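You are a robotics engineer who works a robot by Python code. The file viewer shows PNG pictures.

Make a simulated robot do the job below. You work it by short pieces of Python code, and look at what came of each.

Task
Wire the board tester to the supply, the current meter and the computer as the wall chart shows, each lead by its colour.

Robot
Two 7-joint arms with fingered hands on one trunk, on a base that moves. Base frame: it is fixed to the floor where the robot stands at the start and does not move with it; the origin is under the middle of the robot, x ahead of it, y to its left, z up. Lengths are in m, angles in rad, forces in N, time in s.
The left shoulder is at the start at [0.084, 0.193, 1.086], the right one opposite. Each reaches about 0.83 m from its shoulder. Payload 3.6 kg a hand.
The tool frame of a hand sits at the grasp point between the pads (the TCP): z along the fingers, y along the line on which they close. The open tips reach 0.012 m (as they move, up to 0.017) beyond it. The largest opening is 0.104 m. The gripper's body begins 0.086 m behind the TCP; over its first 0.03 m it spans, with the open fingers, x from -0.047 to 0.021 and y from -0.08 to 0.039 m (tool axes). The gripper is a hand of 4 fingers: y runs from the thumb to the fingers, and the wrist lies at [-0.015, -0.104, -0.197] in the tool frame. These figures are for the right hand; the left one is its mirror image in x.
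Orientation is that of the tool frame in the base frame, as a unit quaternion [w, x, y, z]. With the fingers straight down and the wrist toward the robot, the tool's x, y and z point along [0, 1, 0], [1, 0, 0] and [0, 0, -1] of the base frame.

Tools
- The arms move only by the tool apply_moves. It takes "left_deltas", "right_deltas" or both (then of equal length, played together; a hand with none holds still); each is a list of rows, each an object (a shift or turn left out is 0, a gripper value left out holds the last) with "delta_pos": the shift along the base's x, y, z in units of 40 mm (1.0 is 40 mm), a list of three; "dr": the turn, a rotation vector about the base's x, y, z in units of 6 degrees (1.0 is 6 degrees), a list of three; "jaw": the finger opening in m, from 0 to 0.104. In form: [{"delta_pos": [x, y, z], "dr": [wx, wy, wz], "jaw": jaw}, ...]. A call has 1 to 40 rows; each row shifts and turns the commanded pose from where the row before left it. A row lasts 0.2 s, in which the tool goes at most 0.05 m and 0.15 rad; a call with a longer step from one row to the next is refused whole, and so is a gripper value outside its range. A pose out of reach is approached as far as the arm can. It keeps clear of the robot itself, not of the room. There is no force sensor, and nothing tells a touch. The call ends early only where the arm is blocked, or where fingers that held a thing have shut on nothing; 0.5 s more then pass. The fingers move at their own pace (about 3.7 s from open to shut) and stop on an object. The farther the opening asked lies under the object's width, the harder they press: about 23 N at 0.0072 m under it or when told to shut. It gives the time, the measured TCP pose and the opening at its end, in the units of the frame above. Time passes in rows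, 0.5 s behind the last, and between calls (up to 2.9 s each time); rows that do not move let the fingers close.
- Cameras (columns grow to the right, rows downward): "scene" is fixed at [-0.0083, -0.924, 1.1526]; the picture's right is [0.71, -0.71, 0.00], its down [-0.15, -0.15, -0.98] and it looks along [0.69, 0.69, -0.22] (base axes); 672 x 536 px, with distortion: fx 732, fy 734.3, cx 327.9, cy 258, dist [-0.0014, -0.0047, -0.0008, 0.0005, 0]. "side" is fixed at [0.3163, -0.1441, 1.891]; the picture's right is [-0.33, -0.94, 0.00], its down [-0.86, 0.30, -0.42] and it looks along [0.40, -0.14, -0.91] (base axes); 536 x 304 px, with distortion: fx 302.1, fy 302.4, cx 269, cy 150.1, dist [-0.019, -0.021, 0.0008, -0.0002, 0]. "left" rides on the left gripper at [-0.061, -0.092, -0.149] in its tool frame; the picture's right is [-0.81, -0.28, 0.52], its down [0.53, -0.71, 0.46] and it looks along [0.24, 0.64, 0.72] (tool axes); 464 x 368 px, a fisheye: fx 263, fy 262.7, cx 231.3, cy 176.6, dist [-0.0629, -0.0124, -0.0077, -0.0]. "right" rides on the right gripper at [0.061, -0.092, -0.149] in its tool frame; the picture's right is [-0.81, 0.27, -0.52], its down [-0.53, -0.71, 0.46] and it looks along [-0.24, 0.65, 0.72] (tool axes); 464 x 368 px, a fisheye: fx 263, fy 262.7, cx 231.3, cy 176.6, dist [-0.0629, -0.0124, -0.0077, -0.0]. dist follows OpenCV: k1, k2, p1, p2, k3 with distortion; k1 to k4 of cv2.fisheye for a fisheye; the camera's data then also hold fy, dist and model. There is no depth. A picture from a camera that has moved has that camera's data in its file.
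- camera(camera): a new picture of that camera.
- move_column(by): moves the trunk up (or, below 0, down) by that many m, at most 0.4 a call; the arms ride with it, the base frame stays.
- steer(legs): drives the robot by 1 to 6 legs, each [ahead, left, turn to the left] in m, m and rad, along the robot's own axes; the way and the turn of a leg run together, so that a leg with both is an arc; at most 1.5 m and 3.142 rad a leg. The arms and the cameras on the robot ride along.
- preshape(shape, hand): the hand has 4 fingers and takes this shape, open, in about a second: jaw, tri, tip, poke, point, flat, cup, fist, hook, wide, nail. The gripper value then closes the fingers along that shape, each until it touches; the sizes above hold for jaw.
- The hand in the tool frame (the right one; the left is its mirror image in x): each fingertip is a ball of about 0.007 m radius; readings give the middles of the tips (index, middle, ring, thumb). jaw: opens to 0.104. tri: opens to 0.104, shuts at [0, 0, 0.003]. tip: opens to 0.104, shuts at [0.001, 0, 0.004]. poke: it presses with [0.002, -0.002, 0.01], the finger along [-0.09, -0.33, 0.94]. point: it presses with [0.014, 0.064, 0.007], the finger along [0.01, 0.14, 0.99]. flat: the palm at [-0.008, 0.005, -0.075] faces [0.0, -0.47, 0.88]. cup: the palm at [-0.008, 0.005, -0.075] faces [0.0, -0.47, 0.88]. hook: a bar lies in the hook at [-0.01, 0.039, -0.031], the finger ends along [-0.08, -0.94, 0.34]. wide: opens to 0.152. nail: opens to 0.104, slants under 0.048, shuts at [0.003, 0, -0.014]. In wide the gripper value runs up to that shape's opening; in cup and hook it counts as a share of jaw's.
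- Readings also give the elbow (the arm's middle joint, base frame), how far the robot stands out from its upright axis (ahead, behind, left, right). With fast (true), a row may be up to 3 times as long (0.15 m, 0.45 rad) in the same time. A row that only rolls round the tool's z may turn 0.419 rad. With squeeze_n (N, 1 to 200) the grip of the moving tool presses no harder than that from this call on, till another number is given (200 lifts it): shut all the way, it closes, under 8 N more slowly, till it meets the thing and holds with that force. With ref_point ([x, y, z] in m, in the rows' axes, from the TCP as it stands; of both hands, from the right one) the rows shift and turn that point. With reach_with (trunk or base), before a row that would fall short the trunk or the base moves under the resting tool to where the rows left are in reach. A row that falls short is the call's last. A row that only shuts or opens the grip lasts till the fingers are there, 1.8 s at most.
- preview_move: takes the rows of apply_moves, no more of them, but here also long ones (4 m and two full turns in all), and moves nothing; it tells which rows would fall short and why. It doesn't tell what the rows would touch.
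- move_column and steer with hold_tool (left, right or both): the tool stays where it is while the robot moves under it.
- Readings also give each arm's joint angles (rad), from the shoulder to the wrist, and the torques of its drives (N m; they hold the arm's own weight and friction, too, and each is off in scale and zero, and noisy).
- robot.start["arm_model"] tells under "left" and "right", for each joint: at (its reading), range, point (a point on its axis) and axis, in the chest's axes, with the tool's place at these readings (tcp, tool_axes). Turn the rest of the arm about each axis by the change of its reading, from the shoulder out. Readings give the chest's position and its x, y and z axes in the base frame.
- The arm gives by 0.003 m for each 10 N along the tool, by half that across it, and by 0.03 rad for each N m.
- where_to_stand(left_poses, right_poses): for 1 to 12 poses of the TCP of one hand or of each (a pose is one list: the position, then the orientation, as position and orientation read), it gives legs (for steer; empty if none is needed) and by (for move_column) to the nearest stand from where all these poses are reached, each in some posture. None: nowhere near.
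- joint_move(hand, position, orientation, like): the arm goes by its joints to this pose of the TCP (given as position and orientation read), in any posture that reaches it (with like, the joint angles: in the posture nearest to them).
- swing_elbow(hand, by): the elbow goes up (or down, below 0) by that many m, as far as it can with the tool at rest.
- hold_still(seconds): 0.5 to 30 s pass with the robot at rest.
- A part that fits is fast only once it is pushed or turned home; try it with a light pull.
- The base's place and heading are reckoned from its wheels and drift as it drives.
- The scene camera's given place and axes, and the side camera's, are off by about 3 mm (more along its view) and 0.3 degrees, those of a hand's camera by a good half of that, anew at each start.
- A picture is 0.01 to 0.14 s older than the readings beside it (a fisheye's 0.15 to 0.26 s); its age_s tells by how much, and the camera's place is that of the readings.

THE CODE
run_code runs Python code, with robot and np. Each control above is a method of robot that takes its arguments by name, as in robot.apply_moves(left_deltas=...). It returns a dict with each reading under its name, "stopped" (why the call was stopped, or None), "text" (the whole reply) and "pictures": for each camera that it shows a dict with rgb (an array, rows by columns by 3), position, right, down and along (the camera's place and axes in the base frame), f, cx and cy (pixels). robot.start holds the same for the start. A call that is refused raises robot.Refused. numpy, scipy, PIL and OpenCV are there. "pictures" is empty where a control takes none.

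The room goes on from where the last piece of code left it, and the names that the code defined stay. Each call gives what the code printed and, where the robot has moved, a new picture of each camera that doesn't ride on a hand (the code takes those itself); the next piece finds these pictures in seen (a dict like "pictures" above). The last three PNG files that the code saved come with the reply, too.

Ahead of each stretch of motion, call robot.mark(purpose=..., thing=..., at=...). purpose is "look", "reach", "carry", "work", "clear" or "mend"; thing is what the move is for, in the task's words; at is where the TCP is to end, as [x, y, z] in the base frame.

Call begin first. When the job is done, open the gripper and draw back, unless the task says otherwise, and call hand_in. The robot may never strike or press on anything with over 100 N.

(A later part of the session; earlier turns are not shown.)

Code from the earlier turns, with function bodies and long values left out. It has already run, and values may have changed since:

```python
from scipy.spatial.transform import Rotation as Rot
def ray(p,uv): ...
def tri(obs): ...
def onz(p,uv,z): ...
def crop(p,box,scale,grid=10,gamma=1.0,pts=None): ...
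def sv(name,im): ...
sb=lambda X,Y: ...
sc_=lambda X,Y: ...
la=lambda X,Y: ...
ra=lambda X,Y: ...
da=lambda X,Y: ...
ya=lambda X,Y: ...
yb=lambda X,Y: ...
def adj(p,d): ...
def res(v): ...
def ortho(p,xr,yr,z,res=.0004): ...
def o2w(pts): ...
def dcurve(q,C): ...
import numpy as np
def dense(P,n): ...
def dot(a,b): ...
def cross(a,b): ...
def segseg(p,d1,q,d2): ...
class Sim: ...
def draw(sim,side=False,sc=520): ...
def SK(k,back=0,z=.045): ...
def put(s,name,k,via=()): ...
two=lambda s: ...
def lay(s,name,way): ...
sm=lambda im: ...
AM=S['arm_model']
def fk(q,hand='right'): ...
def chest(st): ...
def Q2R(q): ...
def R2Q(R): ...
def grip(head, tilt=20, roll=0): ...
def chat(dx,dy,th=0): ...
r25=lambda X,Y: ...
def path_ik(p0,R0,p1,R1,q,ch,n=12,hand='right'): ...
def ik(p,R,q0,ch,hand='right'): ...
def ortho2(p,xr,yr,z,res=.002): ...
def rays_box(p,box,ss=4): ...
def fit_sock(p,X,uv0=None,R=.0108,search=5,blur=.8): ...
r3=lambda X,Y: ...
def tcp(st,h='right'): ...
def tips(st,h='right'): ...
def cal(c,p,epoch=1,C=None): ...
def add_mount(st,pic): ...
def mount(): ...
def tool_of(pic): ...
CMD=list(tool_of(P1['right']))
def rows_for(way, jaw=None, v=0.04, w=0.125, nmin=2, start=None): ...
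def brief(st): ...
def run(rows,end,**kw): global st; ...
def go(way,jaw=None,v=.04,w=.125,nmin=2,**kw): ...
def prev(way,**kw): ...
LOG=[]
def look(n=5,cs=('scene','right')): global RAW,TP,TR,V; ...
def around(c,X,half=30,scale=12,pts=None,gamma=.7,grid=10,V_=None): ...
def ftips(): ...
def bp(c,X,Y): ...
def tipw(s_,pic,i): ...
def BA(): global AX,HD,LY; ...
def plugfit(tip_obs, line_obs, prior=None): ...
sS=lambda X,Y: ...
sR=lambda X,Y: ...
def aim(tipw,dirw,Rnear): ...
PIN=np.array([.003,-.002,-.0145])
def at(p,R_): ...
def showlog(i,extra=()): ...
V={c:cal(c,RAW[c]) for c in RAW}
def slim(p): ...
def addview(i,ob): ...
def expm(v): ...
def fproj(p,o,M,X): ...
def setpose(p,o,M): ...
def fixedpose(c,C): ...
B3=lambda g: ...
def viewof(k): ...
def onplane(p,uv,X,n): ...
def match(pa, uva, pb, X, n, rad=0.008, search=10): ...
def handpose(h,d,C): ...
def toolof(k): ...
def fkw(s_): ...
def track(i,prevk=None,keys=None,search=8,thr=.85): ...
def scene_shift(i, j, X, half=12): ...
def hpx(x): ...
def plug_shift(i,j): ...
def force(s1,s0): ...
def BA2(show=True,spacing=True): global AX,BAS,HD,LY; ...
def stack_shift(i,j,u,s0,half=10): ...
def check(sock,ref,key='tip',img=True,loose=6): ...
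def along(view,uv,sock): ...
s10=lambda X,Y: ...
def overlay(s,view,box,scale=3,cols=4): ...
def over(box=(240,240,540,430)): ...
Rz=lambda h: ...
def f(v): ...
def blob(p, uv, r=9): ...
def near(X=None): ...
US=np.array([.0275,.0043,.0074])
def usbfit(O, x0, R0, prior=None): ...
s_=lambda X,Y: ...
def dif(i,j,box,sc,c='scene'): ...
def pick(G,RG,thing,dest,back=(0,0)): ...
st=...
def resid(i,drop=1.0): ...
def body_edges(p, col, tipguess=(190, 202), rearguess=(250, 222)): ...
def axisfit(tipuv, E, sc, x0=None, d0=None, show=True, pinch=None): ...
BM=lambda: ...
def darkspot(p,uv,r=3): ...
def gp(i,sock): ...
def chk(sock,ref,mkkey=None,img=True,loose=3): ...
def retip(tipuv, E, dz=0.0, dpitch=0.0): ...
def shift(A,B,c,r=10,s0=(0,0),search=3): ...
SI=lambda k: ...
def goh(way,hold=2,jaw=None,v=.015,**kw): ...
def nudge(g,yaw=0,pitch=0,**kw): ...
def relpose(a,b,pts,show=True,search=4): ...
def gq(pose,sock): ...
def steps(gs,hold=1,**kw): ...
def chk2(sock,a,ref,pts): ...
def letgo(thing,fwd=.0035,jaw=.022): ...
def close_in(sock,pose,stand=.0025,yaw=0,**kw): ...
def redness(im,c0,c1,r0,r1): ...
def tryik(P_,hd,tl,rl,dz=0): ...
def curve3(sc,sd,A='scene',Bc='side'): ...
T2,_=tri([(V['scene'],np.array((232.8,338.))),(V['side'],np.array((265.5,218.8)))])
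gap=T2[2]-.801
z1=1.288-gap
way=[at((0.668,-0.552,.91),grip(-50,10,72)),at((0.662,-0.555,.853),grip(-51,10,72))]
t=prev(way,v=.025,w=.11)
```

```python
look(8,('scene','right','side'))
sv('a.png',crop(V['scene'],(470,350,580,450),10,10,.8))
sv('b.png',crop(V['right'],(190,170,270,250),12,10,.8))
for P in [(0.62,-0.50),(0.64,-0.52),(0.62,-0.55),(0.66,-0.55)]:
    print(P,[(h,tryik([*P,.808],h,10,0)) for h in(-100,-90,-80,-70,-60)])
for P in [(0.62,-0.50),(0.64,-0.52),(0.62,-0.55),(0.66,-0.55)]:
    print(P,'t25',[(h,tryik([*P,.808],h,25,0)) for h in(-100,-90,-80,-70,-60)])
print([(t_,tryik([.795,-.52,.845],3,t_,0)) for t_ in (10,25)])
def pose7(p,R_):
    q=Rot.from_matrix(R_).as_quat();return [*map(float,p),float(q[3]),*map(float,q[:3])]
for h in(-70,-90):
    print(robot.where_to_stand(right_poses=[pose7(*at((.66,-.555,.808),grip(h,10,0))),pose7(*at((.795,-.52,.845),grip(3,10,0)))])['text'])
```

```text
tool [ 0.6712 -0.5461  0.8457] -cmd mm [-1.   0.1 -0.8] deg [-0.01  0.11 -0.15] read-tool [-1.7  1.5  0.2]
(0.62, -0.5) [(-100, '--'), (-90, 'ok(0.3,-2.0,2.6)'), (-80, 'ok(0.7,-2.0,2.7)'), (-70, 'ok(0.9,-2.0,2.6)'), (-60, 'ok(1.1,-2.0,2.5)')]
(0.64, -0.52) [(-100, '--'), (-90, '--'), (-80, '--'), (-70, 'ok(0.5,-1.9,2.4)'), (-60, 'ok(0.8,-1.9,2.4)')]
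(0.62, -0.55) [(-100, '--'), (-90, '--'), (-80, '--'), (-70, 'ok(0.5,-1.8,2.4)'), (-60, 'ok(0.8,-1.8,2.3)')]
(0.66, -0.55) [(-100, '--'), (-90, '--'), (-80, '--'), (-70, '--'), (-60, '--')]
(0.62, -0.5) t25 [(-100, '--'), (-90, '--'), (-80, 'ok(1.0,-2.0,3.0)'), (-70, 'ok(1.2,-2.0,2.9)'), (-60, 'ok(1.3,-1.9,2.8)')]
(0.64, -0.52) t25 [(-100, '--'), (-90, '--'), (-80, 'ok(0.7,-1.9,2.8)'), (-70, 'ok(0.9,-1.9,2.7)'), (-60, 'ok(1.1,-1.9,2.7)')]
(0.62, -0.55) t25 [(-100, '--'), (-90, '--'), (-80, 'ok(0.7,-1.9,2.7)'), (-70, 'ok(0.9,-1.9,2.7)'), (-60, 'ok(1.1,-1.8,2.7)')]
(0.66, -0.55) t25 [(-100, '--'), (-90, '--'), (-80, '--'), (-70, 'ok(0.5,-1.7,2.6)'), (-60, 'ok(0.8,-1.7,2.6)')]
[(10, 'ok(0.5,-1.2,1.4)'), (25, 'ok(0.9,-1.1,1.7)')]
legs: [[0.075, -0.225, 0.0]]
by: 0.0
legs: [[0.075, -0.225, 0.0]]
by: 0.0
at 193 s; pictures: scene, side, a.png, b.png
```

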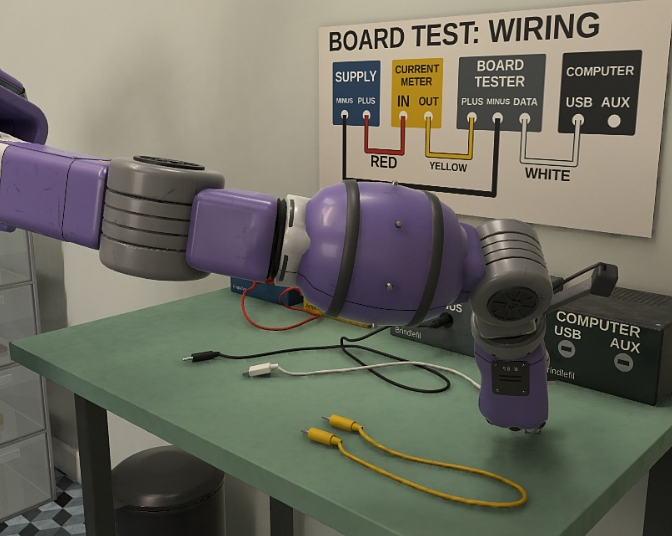

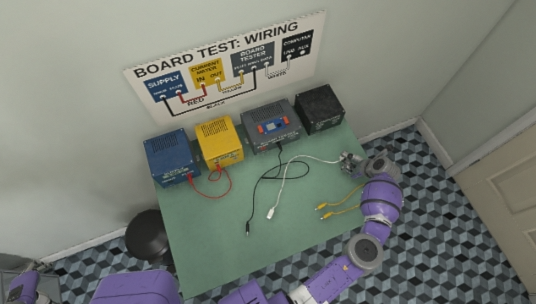

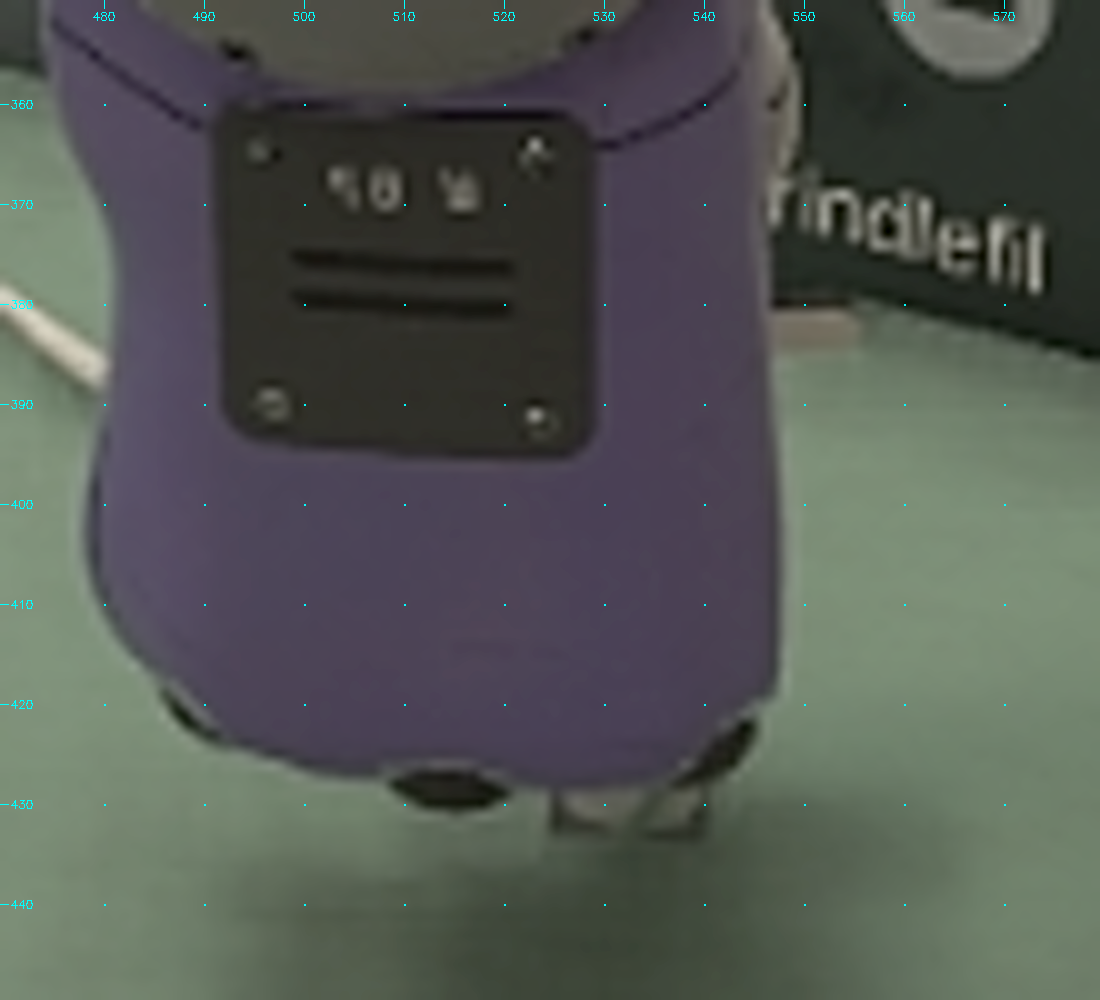

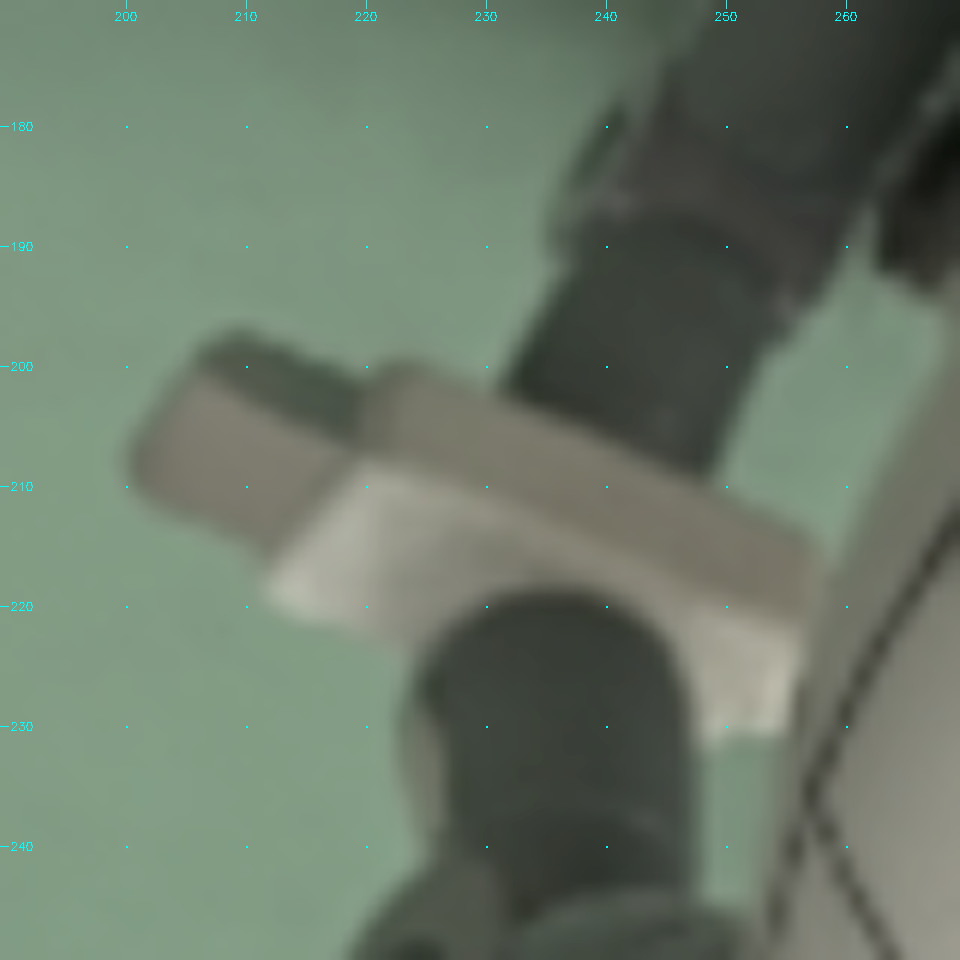

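```python
hy,hz=US[1],US[2]
O=[(V['right'],(219.3,207.3),(0,-hy,-hz)),(V['right'],(211.3,218.5),(0,-hy,hz)),(V['right'],(221.8,198.8),(0,hy,-hz)),
(V['right'],(205.8,200.8),(.009,-.0021,-.006)),(V['right'],(199.7,209.3),(.009,-.0021,.006)),(V['right'],(208,196.3),(.009,.0021,-.006)),
(V['scene'],(555.5,380.3),(.009,-.0021,-.006)),(V['scene'],(555.5,384.4),(.009,.0021,-.006))]
xf,Rf=usbfit([(a,np.array(b),c) for a,b,c in O],TP+TR@(PIN+[.015,0,0]),TR)
print('in tool',TR.T@(xf-TP),np.round(TR.T@Rf,3));print(np.round(Rf,3))
# index knuckle height
o,d=ray(V['scene'],np.array((532,433.)));Pk=TP+TR@np.array([.008,.0395,-.037]);s_=(Pk-o)@d;print(Pk,o+s_*d)
```

```text
front [ 0.6701 -0.5679  0.854 ] yaw,pitch,roll [ -51.8    4.3 -105.7] res [-0.1  1.2 -0.4  0.3  0.5 -1.1  0.2  0.1  0.2  0.5 -0.3 -0.6  0.1  0.3  0.3  0.3] sd [0.3 0.3 0.5 1.4 1.4 0.8]
in tool [ 0.0189 -0.0034 -0.0133] [[ 0.988  0.062 -0.143]
 [-0.068  0.997 -0.042]
 [ 0.14   0.052  0.989]]
[[ 0.617 -0.168  0.769]
 [-0.783 -0.224  0.58 ]
 [ 0.074 -0.96  -0.27 ]]
[ 0.6345 -0.5774  0.8199] [ 0.6306 -0.5771  0.8129]
at 193 s; pictures: none, as the robot has not moved
```

```python
robot.mark(purpose='clear',thing='white lead',at=(CMD[0]-.03*CMD[1][:,2]).tolist())
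run([dict(jaw=.024)],list(CMD))
look(1,('scene','right','side'))
sv('a.png',crop(V['scene'],(400,320,620,500),5,20,.8))
sv('b.png',crop(V['side'],(260,120,390,220),8,20,.8))
sv('c.png',crop(V['right'],(120,100,360,340),4,20,.8))
```

```text
t 194.6 stopped None pos [0.6696, -0.5446, 0.846] w 0.0241 q [0.11, 1.464, 0.33, 0.74, 2.21, -1.166, 1.77] tips [0.0029, 0.019, -0.0127] [0.0016, -0.0203, -0.0142] tq [4.53, 12.93, 7.62, 0.55, 0.46, 0.18, 0.02] chest [0.1867, 0.0857, 1.0972]
tool [ 0.6712 -0.5461  0.8459] -cmd mm [-1.   0.1 -0.6] deg [-0.02  0.1  -0.14] read-tool [-1.6  1.5  0.1]
at 195 s; pictures: scene, side, a.png, b.png, c.png
```

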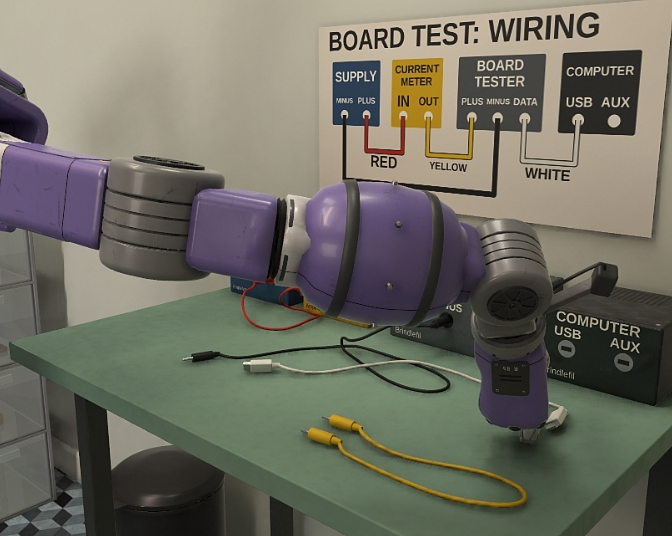

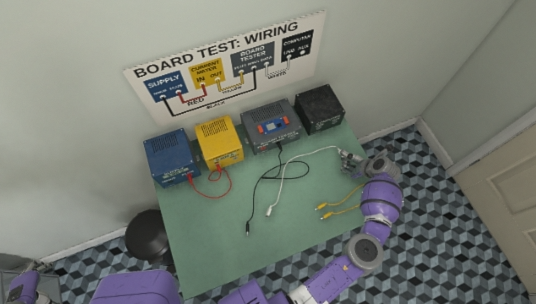

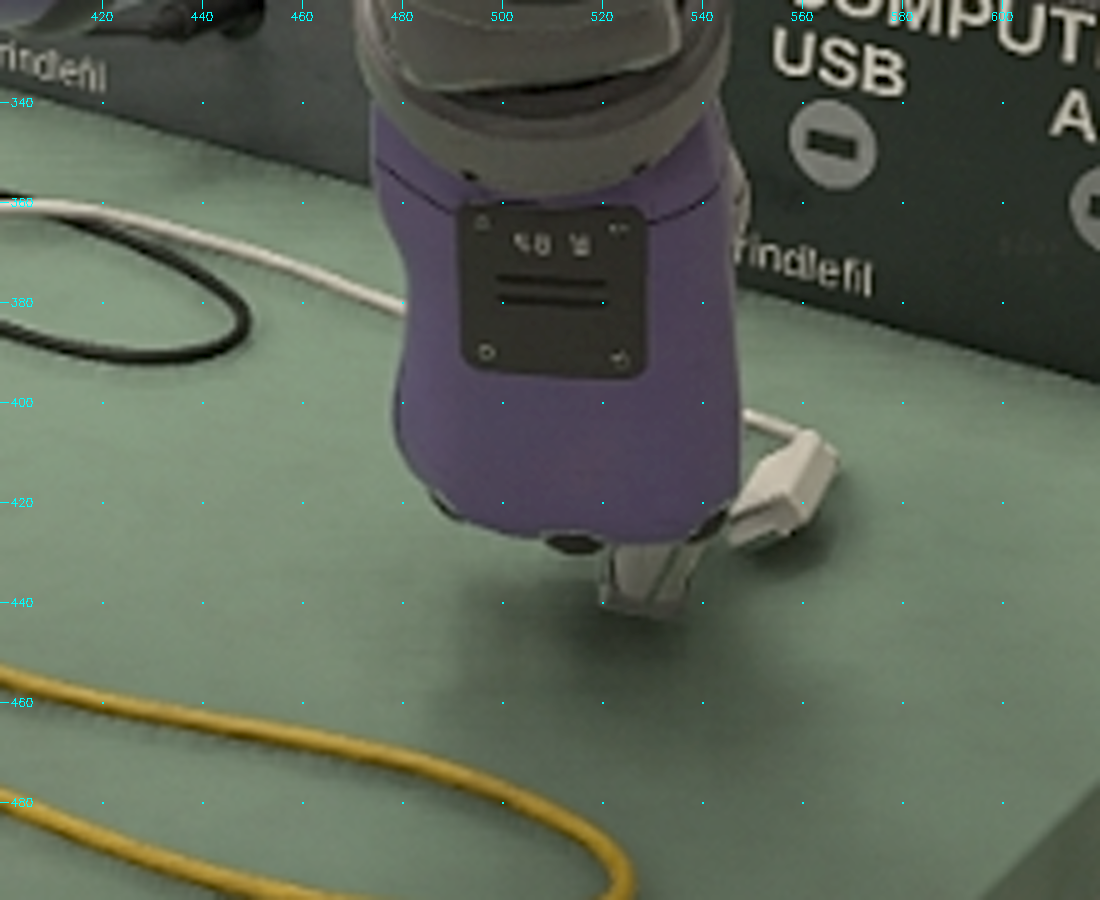

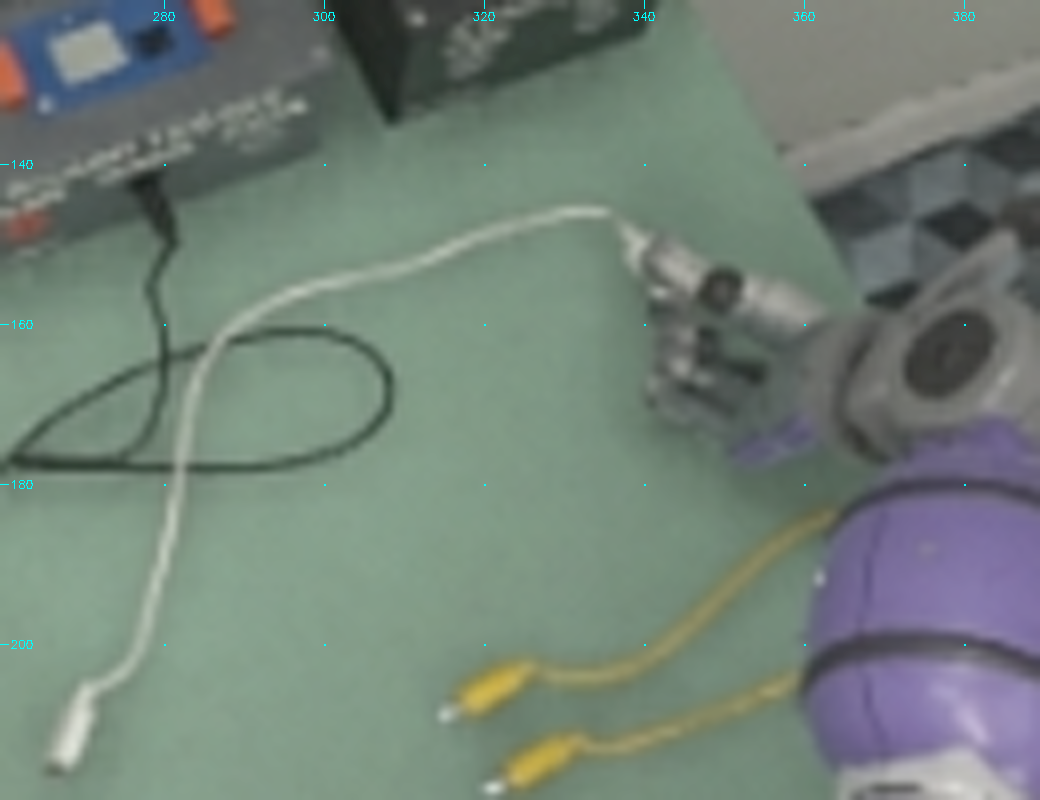

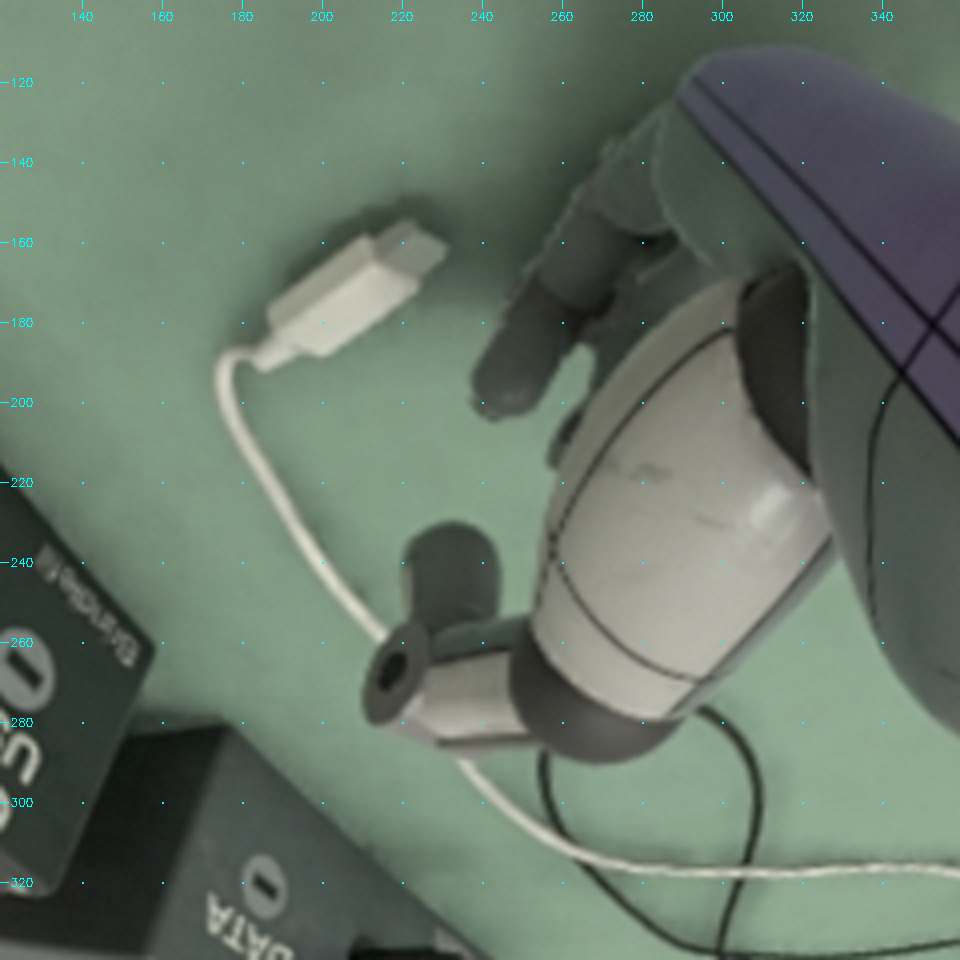

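```python
look(8,('scene','right','side'));print(len(LOG)-1)
sv('a.png',np.hstack([crop(V['scene'],(530,390,580,440),12,10,.8),crop(V['scene'],(238,342,288,392),12,10,.8)]))
sv('b.png',np.hstack([crop(V['right'],(165,140,240,215),8,10,.8),crop(V['side'],(255,192,285,222),20,10,.8)]))
sv('c.png',ortho(V['side'],(.38,.85),(-.72,.15),.803,.0008))
```

```text
tool [ 0.6712 -0.5461  0.8459] -cmd mm [-1.   0.1 -0.6] deg [-0.02  0.1  -0.14] read-tool [-1.6  1.5  0.1]
78
at 195 s; pictures: a.png, b.png, c.png
```

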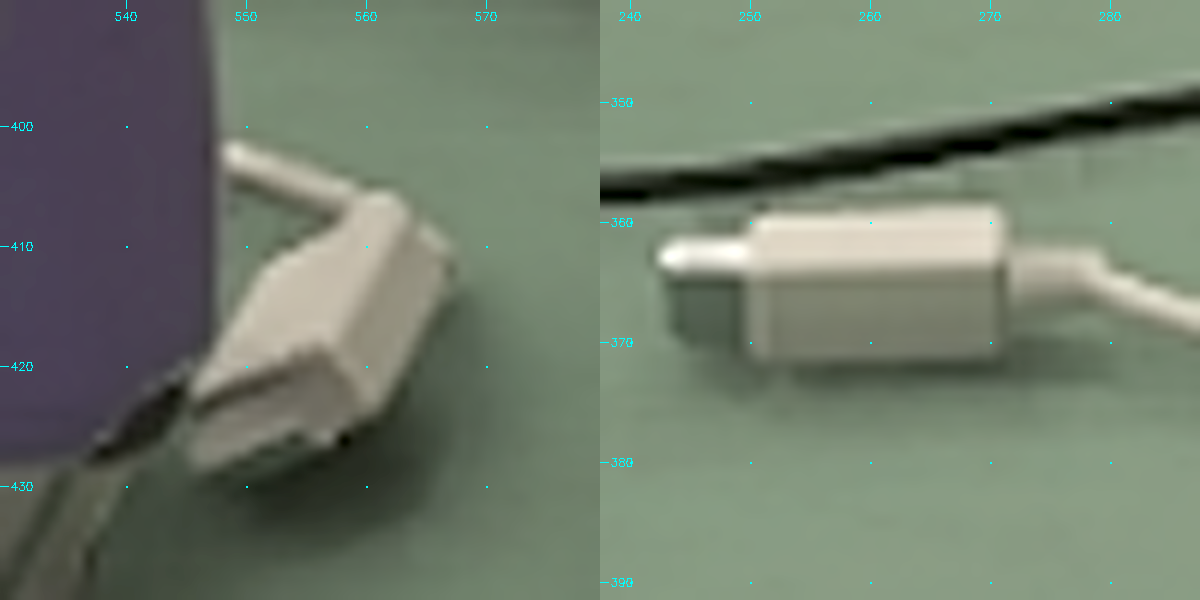

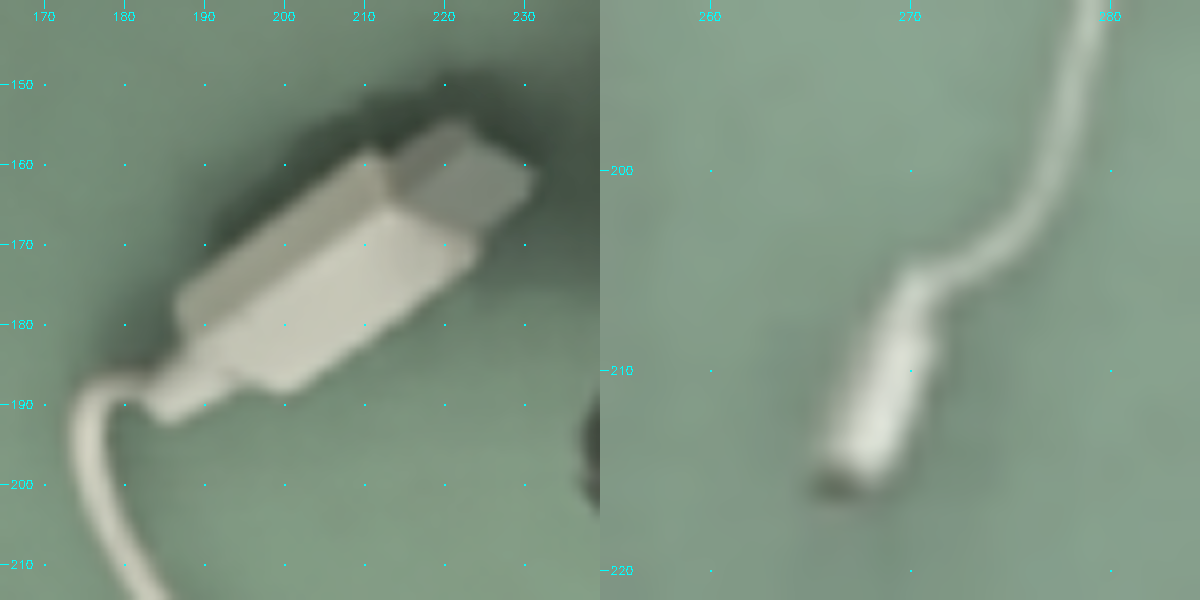

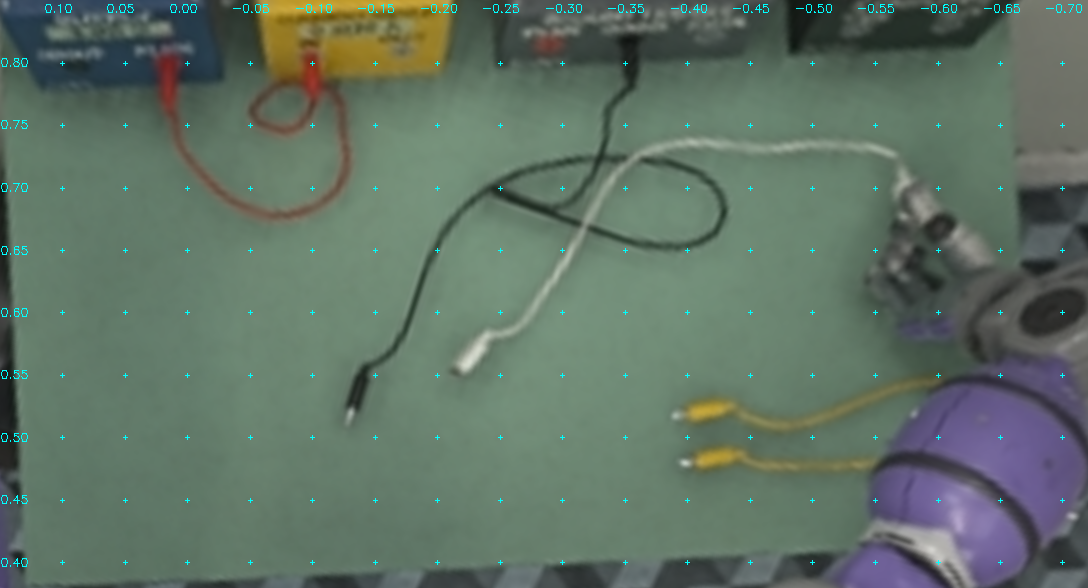

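```python
def flatR(h,roll=0,pitch=0):
    # plug frame x tip, y thin (up when flat), z wide (to the plug's right)
    return Rot.from_euler('ZYX',[h,-pitch,roll],degrees=True).as_matrix()@np.array([[1,0,0],[0,0,-1],[0,1,0.]])
def ypr(R_): return np.round(Rot.from_matrix(R_@np.array([[1,0,0],[0,0,-1],[0,1,0.]]).T).as_euler('ZYX',degrees=True)*[1,-1,1],1)
L_=US[0]
O=[(V['right'],(213,165),(0,hy,-hz)),(V['right'],(224.3,171.3),(0,hy,hz)),(V['right'],(211,157.3),(0,-hy,-hz)),(V['right'],(186,176.3),(-L_,-hy,-hz)),(V['right'],(200,188.8),(-L_,hy,hz)),
(V['right'],(231.8,161.5),(.009,.0021,.006)),(V['right'],(221,154),(.009,-.0021,-.006)),
(V['scene'],(556.8,417.8),(0,hy,-hz)),(V['scene'],(561,424.2),(0,-hy,-hz)),(V['scene'],(567.5,411.5),(-L_,-hy,-hz)),(V['scene'],(552,411.3),(-L_,hy,hz))]
xf,Rf=usbfit([(a,np.array(b),c) for a,b,c in O],np.array([.68,-.58,.81]),flatR(195,28));print(ypr(Rf))
G1=xf-.015*Rf[:,0];print(G1)
h=ypr(Rf)[0]%360
for tl,rl in [(10,20),(0,22)]:
    p_,R_=at(G1+[0,0,.025],grip(h,tl,rl))
    t=robot.preview_move(right_deltas=rows_for([at((.66,-.55,.92),grip(0,10,30)),at((.67,-.55,.90),grip(100,10,20)),(p_,R_)],w=.15)[0])['text'];print(t)
print(robot.where_to_stand(right_poses=[pose7(*at(G1,grip(h,10,20))),pose7(*at((.795,-.52,.845),grip(3,10,0)))])['text'])
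print(robot.start['arm_model']['right']['range'])
```

```text
front [ 0.6743 -0.5778  0.8088] yaw,pitch,roll [-164.8   -5.7  129.6] res [ 0.9  0.9  0.7 -0.2 -0.7 -0.2 -0.7  0.3 -0.   0.5 -0.   0.5  0.2 -0.9 -0.  -0.2  0.8  0.1  0.2  0.9 -0.1  0.1] sd [0.2 0.2 0.4 1.  0.7 0.4]
[-164.8   -5.7   39.6]
[ 0.6887 -0.5739  0.8102]
right hand would fall short: row 16, 17, 18, 19, 20, 21, 22, 23, 24, 25, 26, 27, 28, 29, 30, 31, 32 (row 16: the arm is stretched; short by 0.002 m and 0.122 rad; no clear posture reaches the last pose from here; it does with the base 0.0 m ahead and -0.2 to the left; with reach_with the robot looks for a place from which the rows are in reach)
right fingertips at the last pose, as now bent (base frame): [[0.683, -0.555, 0.826], [0.702, -0.56, 0.863], [0.719, -0.557, 0.87], [0.693, -0.589, 0.841]]
right hand would fall short: row 16, 17, 18, 19, 20, 21, 22, 23, 24, 25, 26, 27, 28, 29, 30, 31, 32, 33 (row 16: the arm is stretched; short by 0.002 m and 0.087 rad; no clear posture reaches the last pose from here; it does with the base 0.0 m ahead and -0.2 to the left; with reach_with the robot looks for a place from which the rows are in reach)
right fingertips at the last pose, as now bent (base frame): [[0.684, -0.554, 0.825], [0.696, -0.559, 0.865], [0.712, -0.555, 0.875], [0.693, -0.589, 0.842]]
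legs: [[0.075, -0.225, 0.0]]
by: 0.0
[[-1.15192, 2.96706], [-0.40143, 2.56563], [-2.56563, 2.56563], [0.03491, 2.51327], [-2.86234, 2.86234], [-2.00713, 2.00713], [-3.00197, 3.00197]]
at 195 s; pictures: scene, side
```

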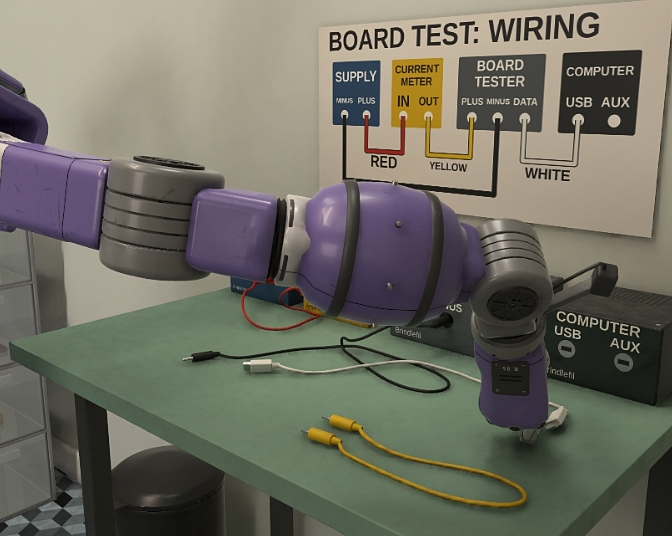

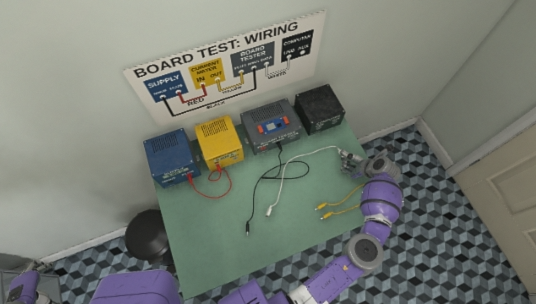

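```python
b0=np.array(st['robot x, y, heading']);cc,cRR=chest(st)
crel=Rz(-b0[2])@(cc-[b0[0],b0[1],0]);Rrel=Rz(-b0[2])@cRR;print(crel)
def chest_at(b): return np.array([b[0],b[1],0])+Rz(b[2])@crel,Rz(b[2])@Rrel
RG_=np.array(AM['right']['range'])
def ikb(b,P_,hd,tl,rl):
    best=None;q7=np.clip(np.radians(100-hd),-2.8,2.8)
    for q0 in([1.2,1.3,-.7,1.5,1.2,-1.3,q7],[2.0,1.5,-1.4,1.8,1.6,-1.4,q7],[.8,1.5,0,1.0,1.8,-1.5,q7]):
        q,e,el=ik(*at(P_,grip(hd,tl,rl)),np.array(q0),chest_at(b))
        if best is None or e<best[1]: best=(q,e)
        if e<.01: break
    return '%.1f,%.1f,%.1f'%tuple(best[0][[3,5,6]]) if best[1]<.01 else '--'
PS_=dict(w1=((.689,-.574,.812),195,10,22),w1up=((.66,-.5,1.0),120,10,15),hang=((.56,-.28,1.28),-25,10,0),cusb=((.793,-.52,.845),3,10,-12),w2=((.56,-.24,.808),150,10,0),tdata=((.787,-.407,.845),3,10,0),
 k1=((.545,-.13,.808),165,10,0),smin=((.76,.079,.845),-2,11,35),y2=((.485,-.425,.808),101,10,10),mout=((.77,-.17,.845),-2,11,25))
import time;t0=time.time()
for b in [(.12,-.10,.205),(.12,-.16,.205),(.16,-.125,.205),(.12,-.22,.205),(.12,-.12,0),(.12,-.18,0),(.14,-.08,.205),(.12,-.15,.4),(.06,-.3,.205)]:
    print(b,{k:ikb(b,*v) for k,v in PS_.items()})
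print(time.time()-t0)
print(b0,{k:ikb(b0,*v) for k,v in PS_.items()})
```

```text
[0.0714 0.0007 1.0972]
(0.12, -0.1, 0.205) {'w1': '0.5,-1.8,-2.1', 'w1up': '1.3,-1.8,-0.3', 'hang': '--', 'cusb': '1.3,-1.7,1.9', 'w2': '2.2,-0.8,-0.2', 'tdata': '1.4,-1.9,2.1', 'k1': '2.2,-1.1,-0.2', 'smin': '0.9,-1.7,2.7', 'y2': '2.3,-0.4,0.4', 'mout': '1.4,-1.9,2.6'}
(0.12, -0.16, 0.205) {'w1': '0.9,-1.8,-1.8', 'w1up': '1.5,-1.7,-0.1', 'hang': '--', 'cusb': '1.4,-1.8,2.0', 'w2': '2.2,-1.0,0.0', 'tdata': '1.4,-1.9,2.2', 'k1': '2.1,-1.2,-0.0', 'smin': '--', 'y2': '2.5,-0.6,0.8', 'mout': '1.3,-1.9,2.7'}
(0.16, -0.125, 0.205) {'w1': '1.0,-1.8,-1.8', 'w1up': '1.6,-1.6,-0.2', 'hang': '--', 'cusb': '1.6,-1.9,2.0', 'w2': '2.3,-0.8,-0.0', 'tdata': '1.6,-2.0,2.2', 'k1': '2.3,-1.2,0.0', 'smin': '1.0,-1.7,2.9', 'y2': '2.5,-0.4,0.6', 'mout': '1.6,-1.9,2.7'}
(0.12, -0.22, 0.205) {'w1': '1.1,-1.8,-1.5', 'w1up': '1.7,-1.7,0.1', 'hang': '--', 'cusb': '1.4,-1.9,2.1', 'w2': '2.2,-1.1,0.2', 'tdata': '1.4,-2.0,2.3', 'k1': '2.0,-1.2,0.1', 'smin': '--', 'y2': '--', 'mout': '1.2,-1.9,2.7'}
(0.12, -0.12, 0) {'w1': '--', 'w1up': '1.3,-1.8,-0.2', 'hang': '--', 'cusb': '1.1,-1.7,1.9', 'w2': '2.1,-1.1,-0.2', 'tdata': '1.2,-1.8,2.1', 'k1': '2.0,-1.2,-0.2', 'smin': '--', 'y2': '2.3,-1.4,0.3', 'mout': '1.1,-1.8,2.5'}
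(0.12, -0.18, 0) {'w1': '0.7,-1.8,-1.8', 'w1up': '1.5,-1.8,-0.0', 'hang': '--', 'cusb': '1.1,-1.8,2.0', 'w2': '2.1,-1.2,0.0', 'tdata': '1.2,-1.9,2.2', 'k1': '1.9,-1.2,-0.1', 'smin': '--', 'y2': '2.4,-1.3,0.6', 'mout': '1.0,-1.8,2.5'}
(0.14, -0.08, 0.205) {'w1': '0.6,-1.8,-2.1', 'w1up': '1.4,-1.7,-0.3', 'hang': '--', 'cusb': '1.4,-1.7,1.9', 'w2': '2.2,-1.1,-0.3', 'tdata': '1.5,-1.9,2.1', 'k1': '2.2,-1.1,-0.2', 'smin': '1.1,-1.7,2.8', 'y2': '2.3,-0.4,0.2', 'mout': '1.6,-1.9,2.6'}
(0.12, -0.15, 0.4) {'w1': '1.0,-1.8,-1.8', 'w1up': '1.6,-1.5,-0.2', 'hang': '--', 'cusb': '1.5,-1.8,2.0', 'w2': '2.3,-1.2,-0.1', 'tdata': '1.6,-1.9,2.2', 'k1': '2.3,-1.1,0.0', 'smin': '1.0,-1.7,2.8', 'y2': '2.4,-0.4,0.6', 'mout': '1.6,-1.9,2.7'}
(0.06, -0.3, 0.205) {'w1': '0.8,-1.8,-1.5', 'w1up': '1.5,-1.7,0.2', 'hang': '--', 'cusb': '0.9,-1.8,2.1', 'w2': '1.9,-1.2,0.2', 'tdata': '0.8,-1.8,2.2', 'k1': '1.6,-1.2,-0.0', 'smin': '--', 'y2': '2.5,-1.3,1.1', 'mout': '--'}
7.329191207885742
[0.1169 0.0705 0.205 ] {'w1': '--', 'w1up': '--', 'hang': '--', 'cusb': '0.8,-1.3,1.6', 'w2': '1.8,-1.5,-0.8', 'tdata': '1.1,-1.5,1.7', 'k1': '2.0,-1.3,-0.7', 'smin': '1.4,-1.8,2.7', 'y2': '1.7,-0.8,-0.6', 'mout': '1.5,-1.8,2.3'}
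at 195 s; pictures: none, as the robot has not moved
```

```python
print(robot.start['text'][-700:])
pl=cal('right',LOG[69][1]['right'])
sv('a.png',crop(pl,(300,40,464,200),6,20,.7))
look(2,('scene','right','side','left'))
sv('b.png',crop(V['side'],(0,150,400,304),3,20,.7))
sv('c.png',np.hstack([crop(V['left'],(330,150,464,368),4,20,.6),crop(V['scene'],(40,318,174,536),4,20,.6)]))
for uv in [(75,400),(90,405),(105,412)]:
    o,d=ray(V['scene'],np.array(uv,float));print(uv,[np.round(o+d*(x-o[0])/d[0],3) for x in(.40,.43,.46)])
```

```text
, 0.265, 1.1094]
right_position: [0.3286, -0.4221, 1.0733]
right_orientation: [0.001, 0.707, 0.707, 0.0]
right_grip_width: 0.1037
right_shape: jaw
right_fingertips: [[0.0061, 0.0581, 0.0033], [-0.0106, 0.059, 0.0043], [-0.0277, 0.0586, -0.0004], [-0.0001, -0.0581, 0.0016]]
right_joint angles: [1.464, 2.363, -0.625, 2.154, 2.161, -0.979, 0.047]
right_joint torques: [0.05, 5.2, 8.84, -3.2, 0.03, 0.65, 0.06]
right_elbow: [-0.0634, -0.4251, 1.2379]
trunk travel left (down, up): [-0.317, 0.219]
robot x, y, heading: [-0.0025, 0.0002, -0.001]
stands out: [0.607, 0.281, 0.334, 0.505]
chest position: [0.0674, 0.0008, 1.0969]
chest axes: [[0.8348, 0.0, -0.5506], [0.0, 1.0, 0.0], [0.5506, 0.0, 0.8348]]
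tool [ 0.6712 -0.5461  0.8459] -cmd mm [-1.   0.1 -0.6] deg [-0.02  0.1  -0.14] read-tool [-1.6  1.5  0.1]
(75, 400) [array([ 0.4  , -0.033,  0.752]), array([0.43 , 0.033, 0.722]), array([0.46 , 0.099, 0.693])]
(90, 405) [array([ 0.4  , -0.076,  0.758]), array([ 0.43 , -0.013,  0.729]), array([0.46 , 0.049, 0.7  ])]
(105, 412) [array([ 0.4  , -0.116,  0.761]), array([ 0.43 , -0.056,  0.733]), array([0.46 , 0.004, 0.704])]
at 195 s; pictures: a.png, b.png, c.png
```

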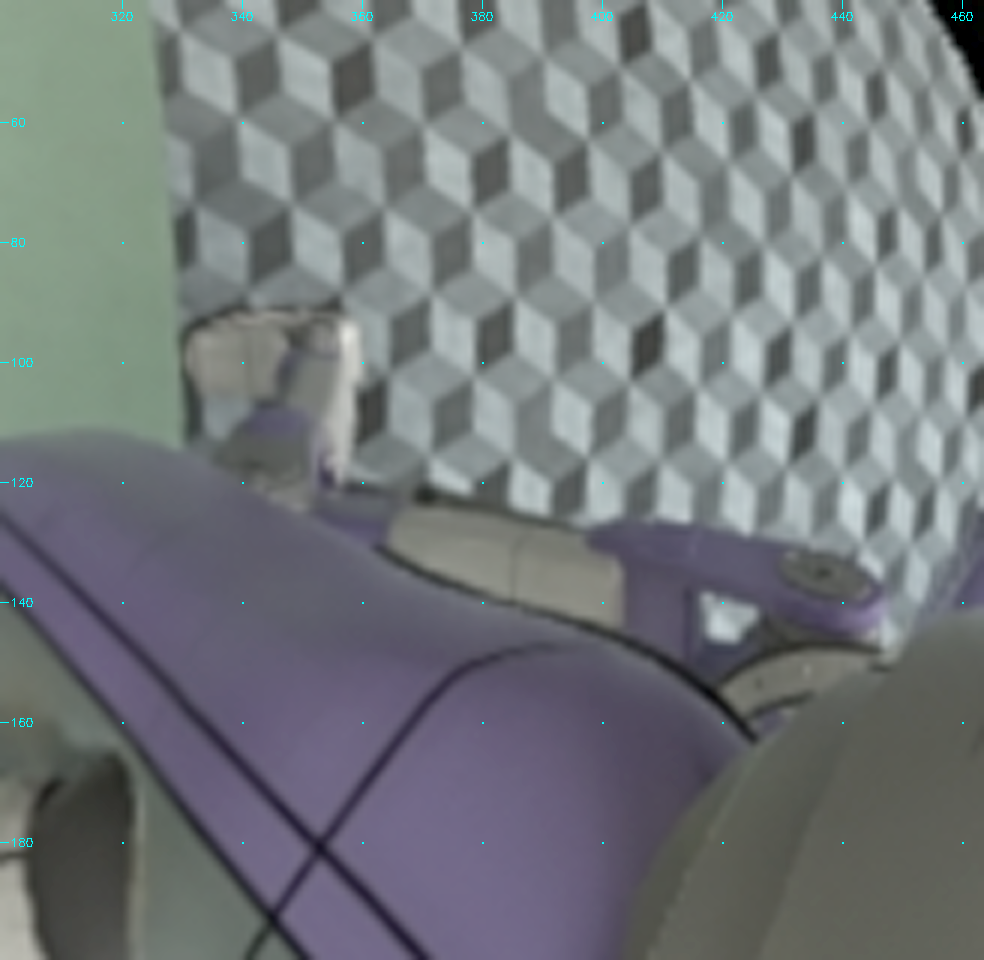

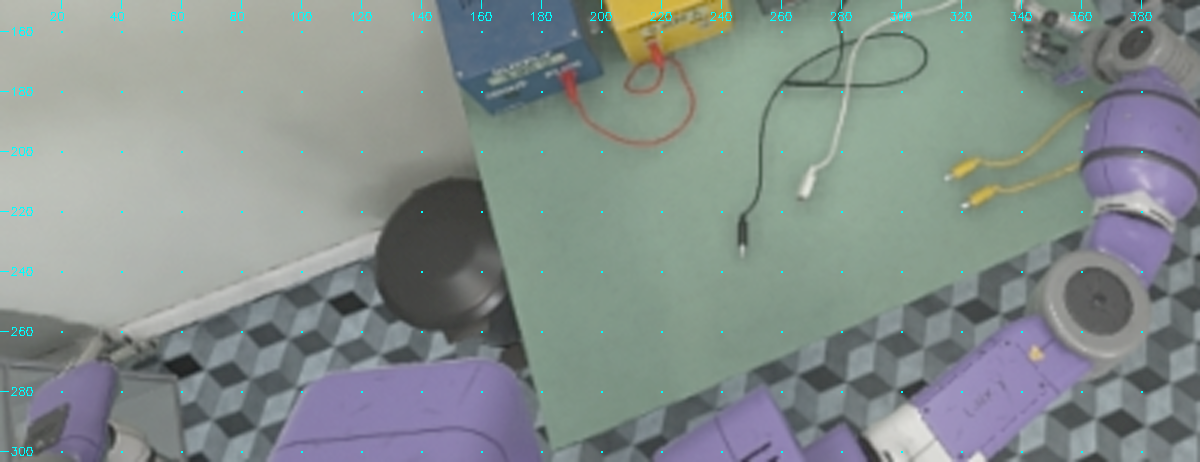

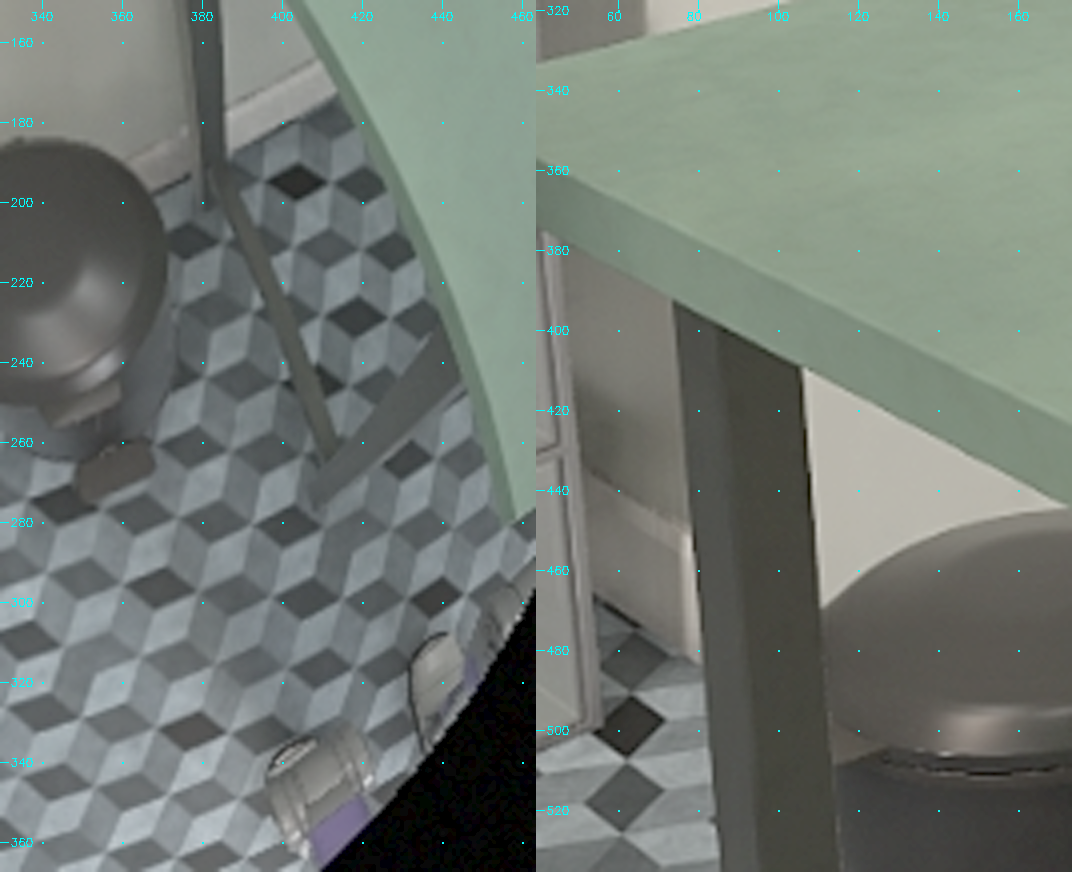

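```python
print('leg',onz(V['left'],np.array((409,277.)),0))
for uv,z in [((397,340),.07),((420,333),.15),((432,318),.07),((440,308),.1),((455,298),.1)]: print(uv,np.round(onz(V['left'],np.array(uv,float),z),3))
for uv,z in [((331,98),.07),((357,93),.15),((335,116),.2)]: print(uv,np.round(onz(pl,np.array(uv,float),z),3))
for b in [(.125,-.115,.205),(.13,-.11,.205),(.125,-.115,.26)]:
    print(b,{k:ikb(b,*v) for k,v in PS_.items()})
    print('  hover',ikb(b,(.689,-.574,.84),195,10,22),'lift',ikb(b,(.689,-.57,.87),190,10,22),ikb(b,(.69,-.55,.92),150,10,15),'roll15',ikb(b,(.689,-.574,.84),195,10,15),'smin',ikb(b,(.765,.079,.845),-3,11,30),ikb(b,(.765,.079,.845),-8,11,30))
```

```text
leg [0.4689 0.1005 0.    ]
(397, 340) [0.195 0.213 0.07 ]
(420, 333) [0.188 0.11  0.15 ]
(432, 318) [0.214 0.029 0.07 ]
(440, 308) [ 0.245 -0.011  0.1  ]
(455, 298) [ 0.241 -0.102  0.1  ]
(331, 98) [ 0.24  -0.036  0.07 ]
(357, 93) [ 0.116 -0.088  0.15 ]
(335, 116) [0.246 0.024 0.2  ]
(0.125, -0.115, 0.205) {'w1': '0.7,-1.8,-1.9', 'w1up': '1.4,-1.8,-0.2', 'hang': '--', 'cusb': '1.4,-1.8,1.9', 'w2': '2.2,-0.9,-0.1', 'tdata': '1.5,-1.9,2.1', 'k1': '2.2,-1.2,-0.1', 'smin': '0.8,-1.6,2.7', 'y2': '2.4,-0.4,0.5', 'mout': '1.4,-1.9,2.6'}
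  hover 0.7,-1.9,-1.9 lift 0.8,-2.0,-1.8 0.9,-1.9,-1.1 roll15 0.4,-1.9,-2.1 smin 0.6,-1.7,2.7 0.5,-1.7,2.7
(0.13, -0.11, 0.205) {'w1': '0.7,-1.9,-1.9', 'w1up': '1.4,-1.7,-0.2', 'hang': '--', 'cusb': '1.4,-1.8,1.9', 'w2': '2.2,-0.8,-0.2', 'tdata': '1.5,-1.9,2.1', 'k1': '2.2,-1.2,-0.1', 'smin': '0.9,-1.7,2.8', 'y2': '2.4,-0.4,0.5', 'mout': '1.5,-1.9,2.6'}
  hover 0.8,-1.9,-1.9 lift 0.8,-2.0,-1.8 0.9,-1.9,-1.1 roll15 0.5,-2.0,-2.1 smin 0.7,-1.7,2.7 0.7,-1.7,2.8
(0.125, -0.115, 0.26) {'w1': '0.7,-1.8,-1.9', 'w1up': '1.4,-1.6,-0.3', 'hang': '--', 'cusb': '1.4,-1.8,2.0', 'w2': '2.2,-1.0,-0.2', 'tdata': '1.5,-1.9,2.1', 'k1': '2.2,-1.1,-0.1', 'smin': '0.9,-1.7,2.8', 'y2': '2.4,-0.4,0.4', 'mout': '1.5,-1.9,2.6'}
  hover 0.8,-1.9,-1.9 lift 0.8,-2.0,-1.8 0.9,-1.9,-1.1 roll15 0.5,-2.0,-2.1 smin 0.8,-1.7,2.7 0.7,-1.7,2.8
at 195 s; pictures: none, as the robot has not moved
```

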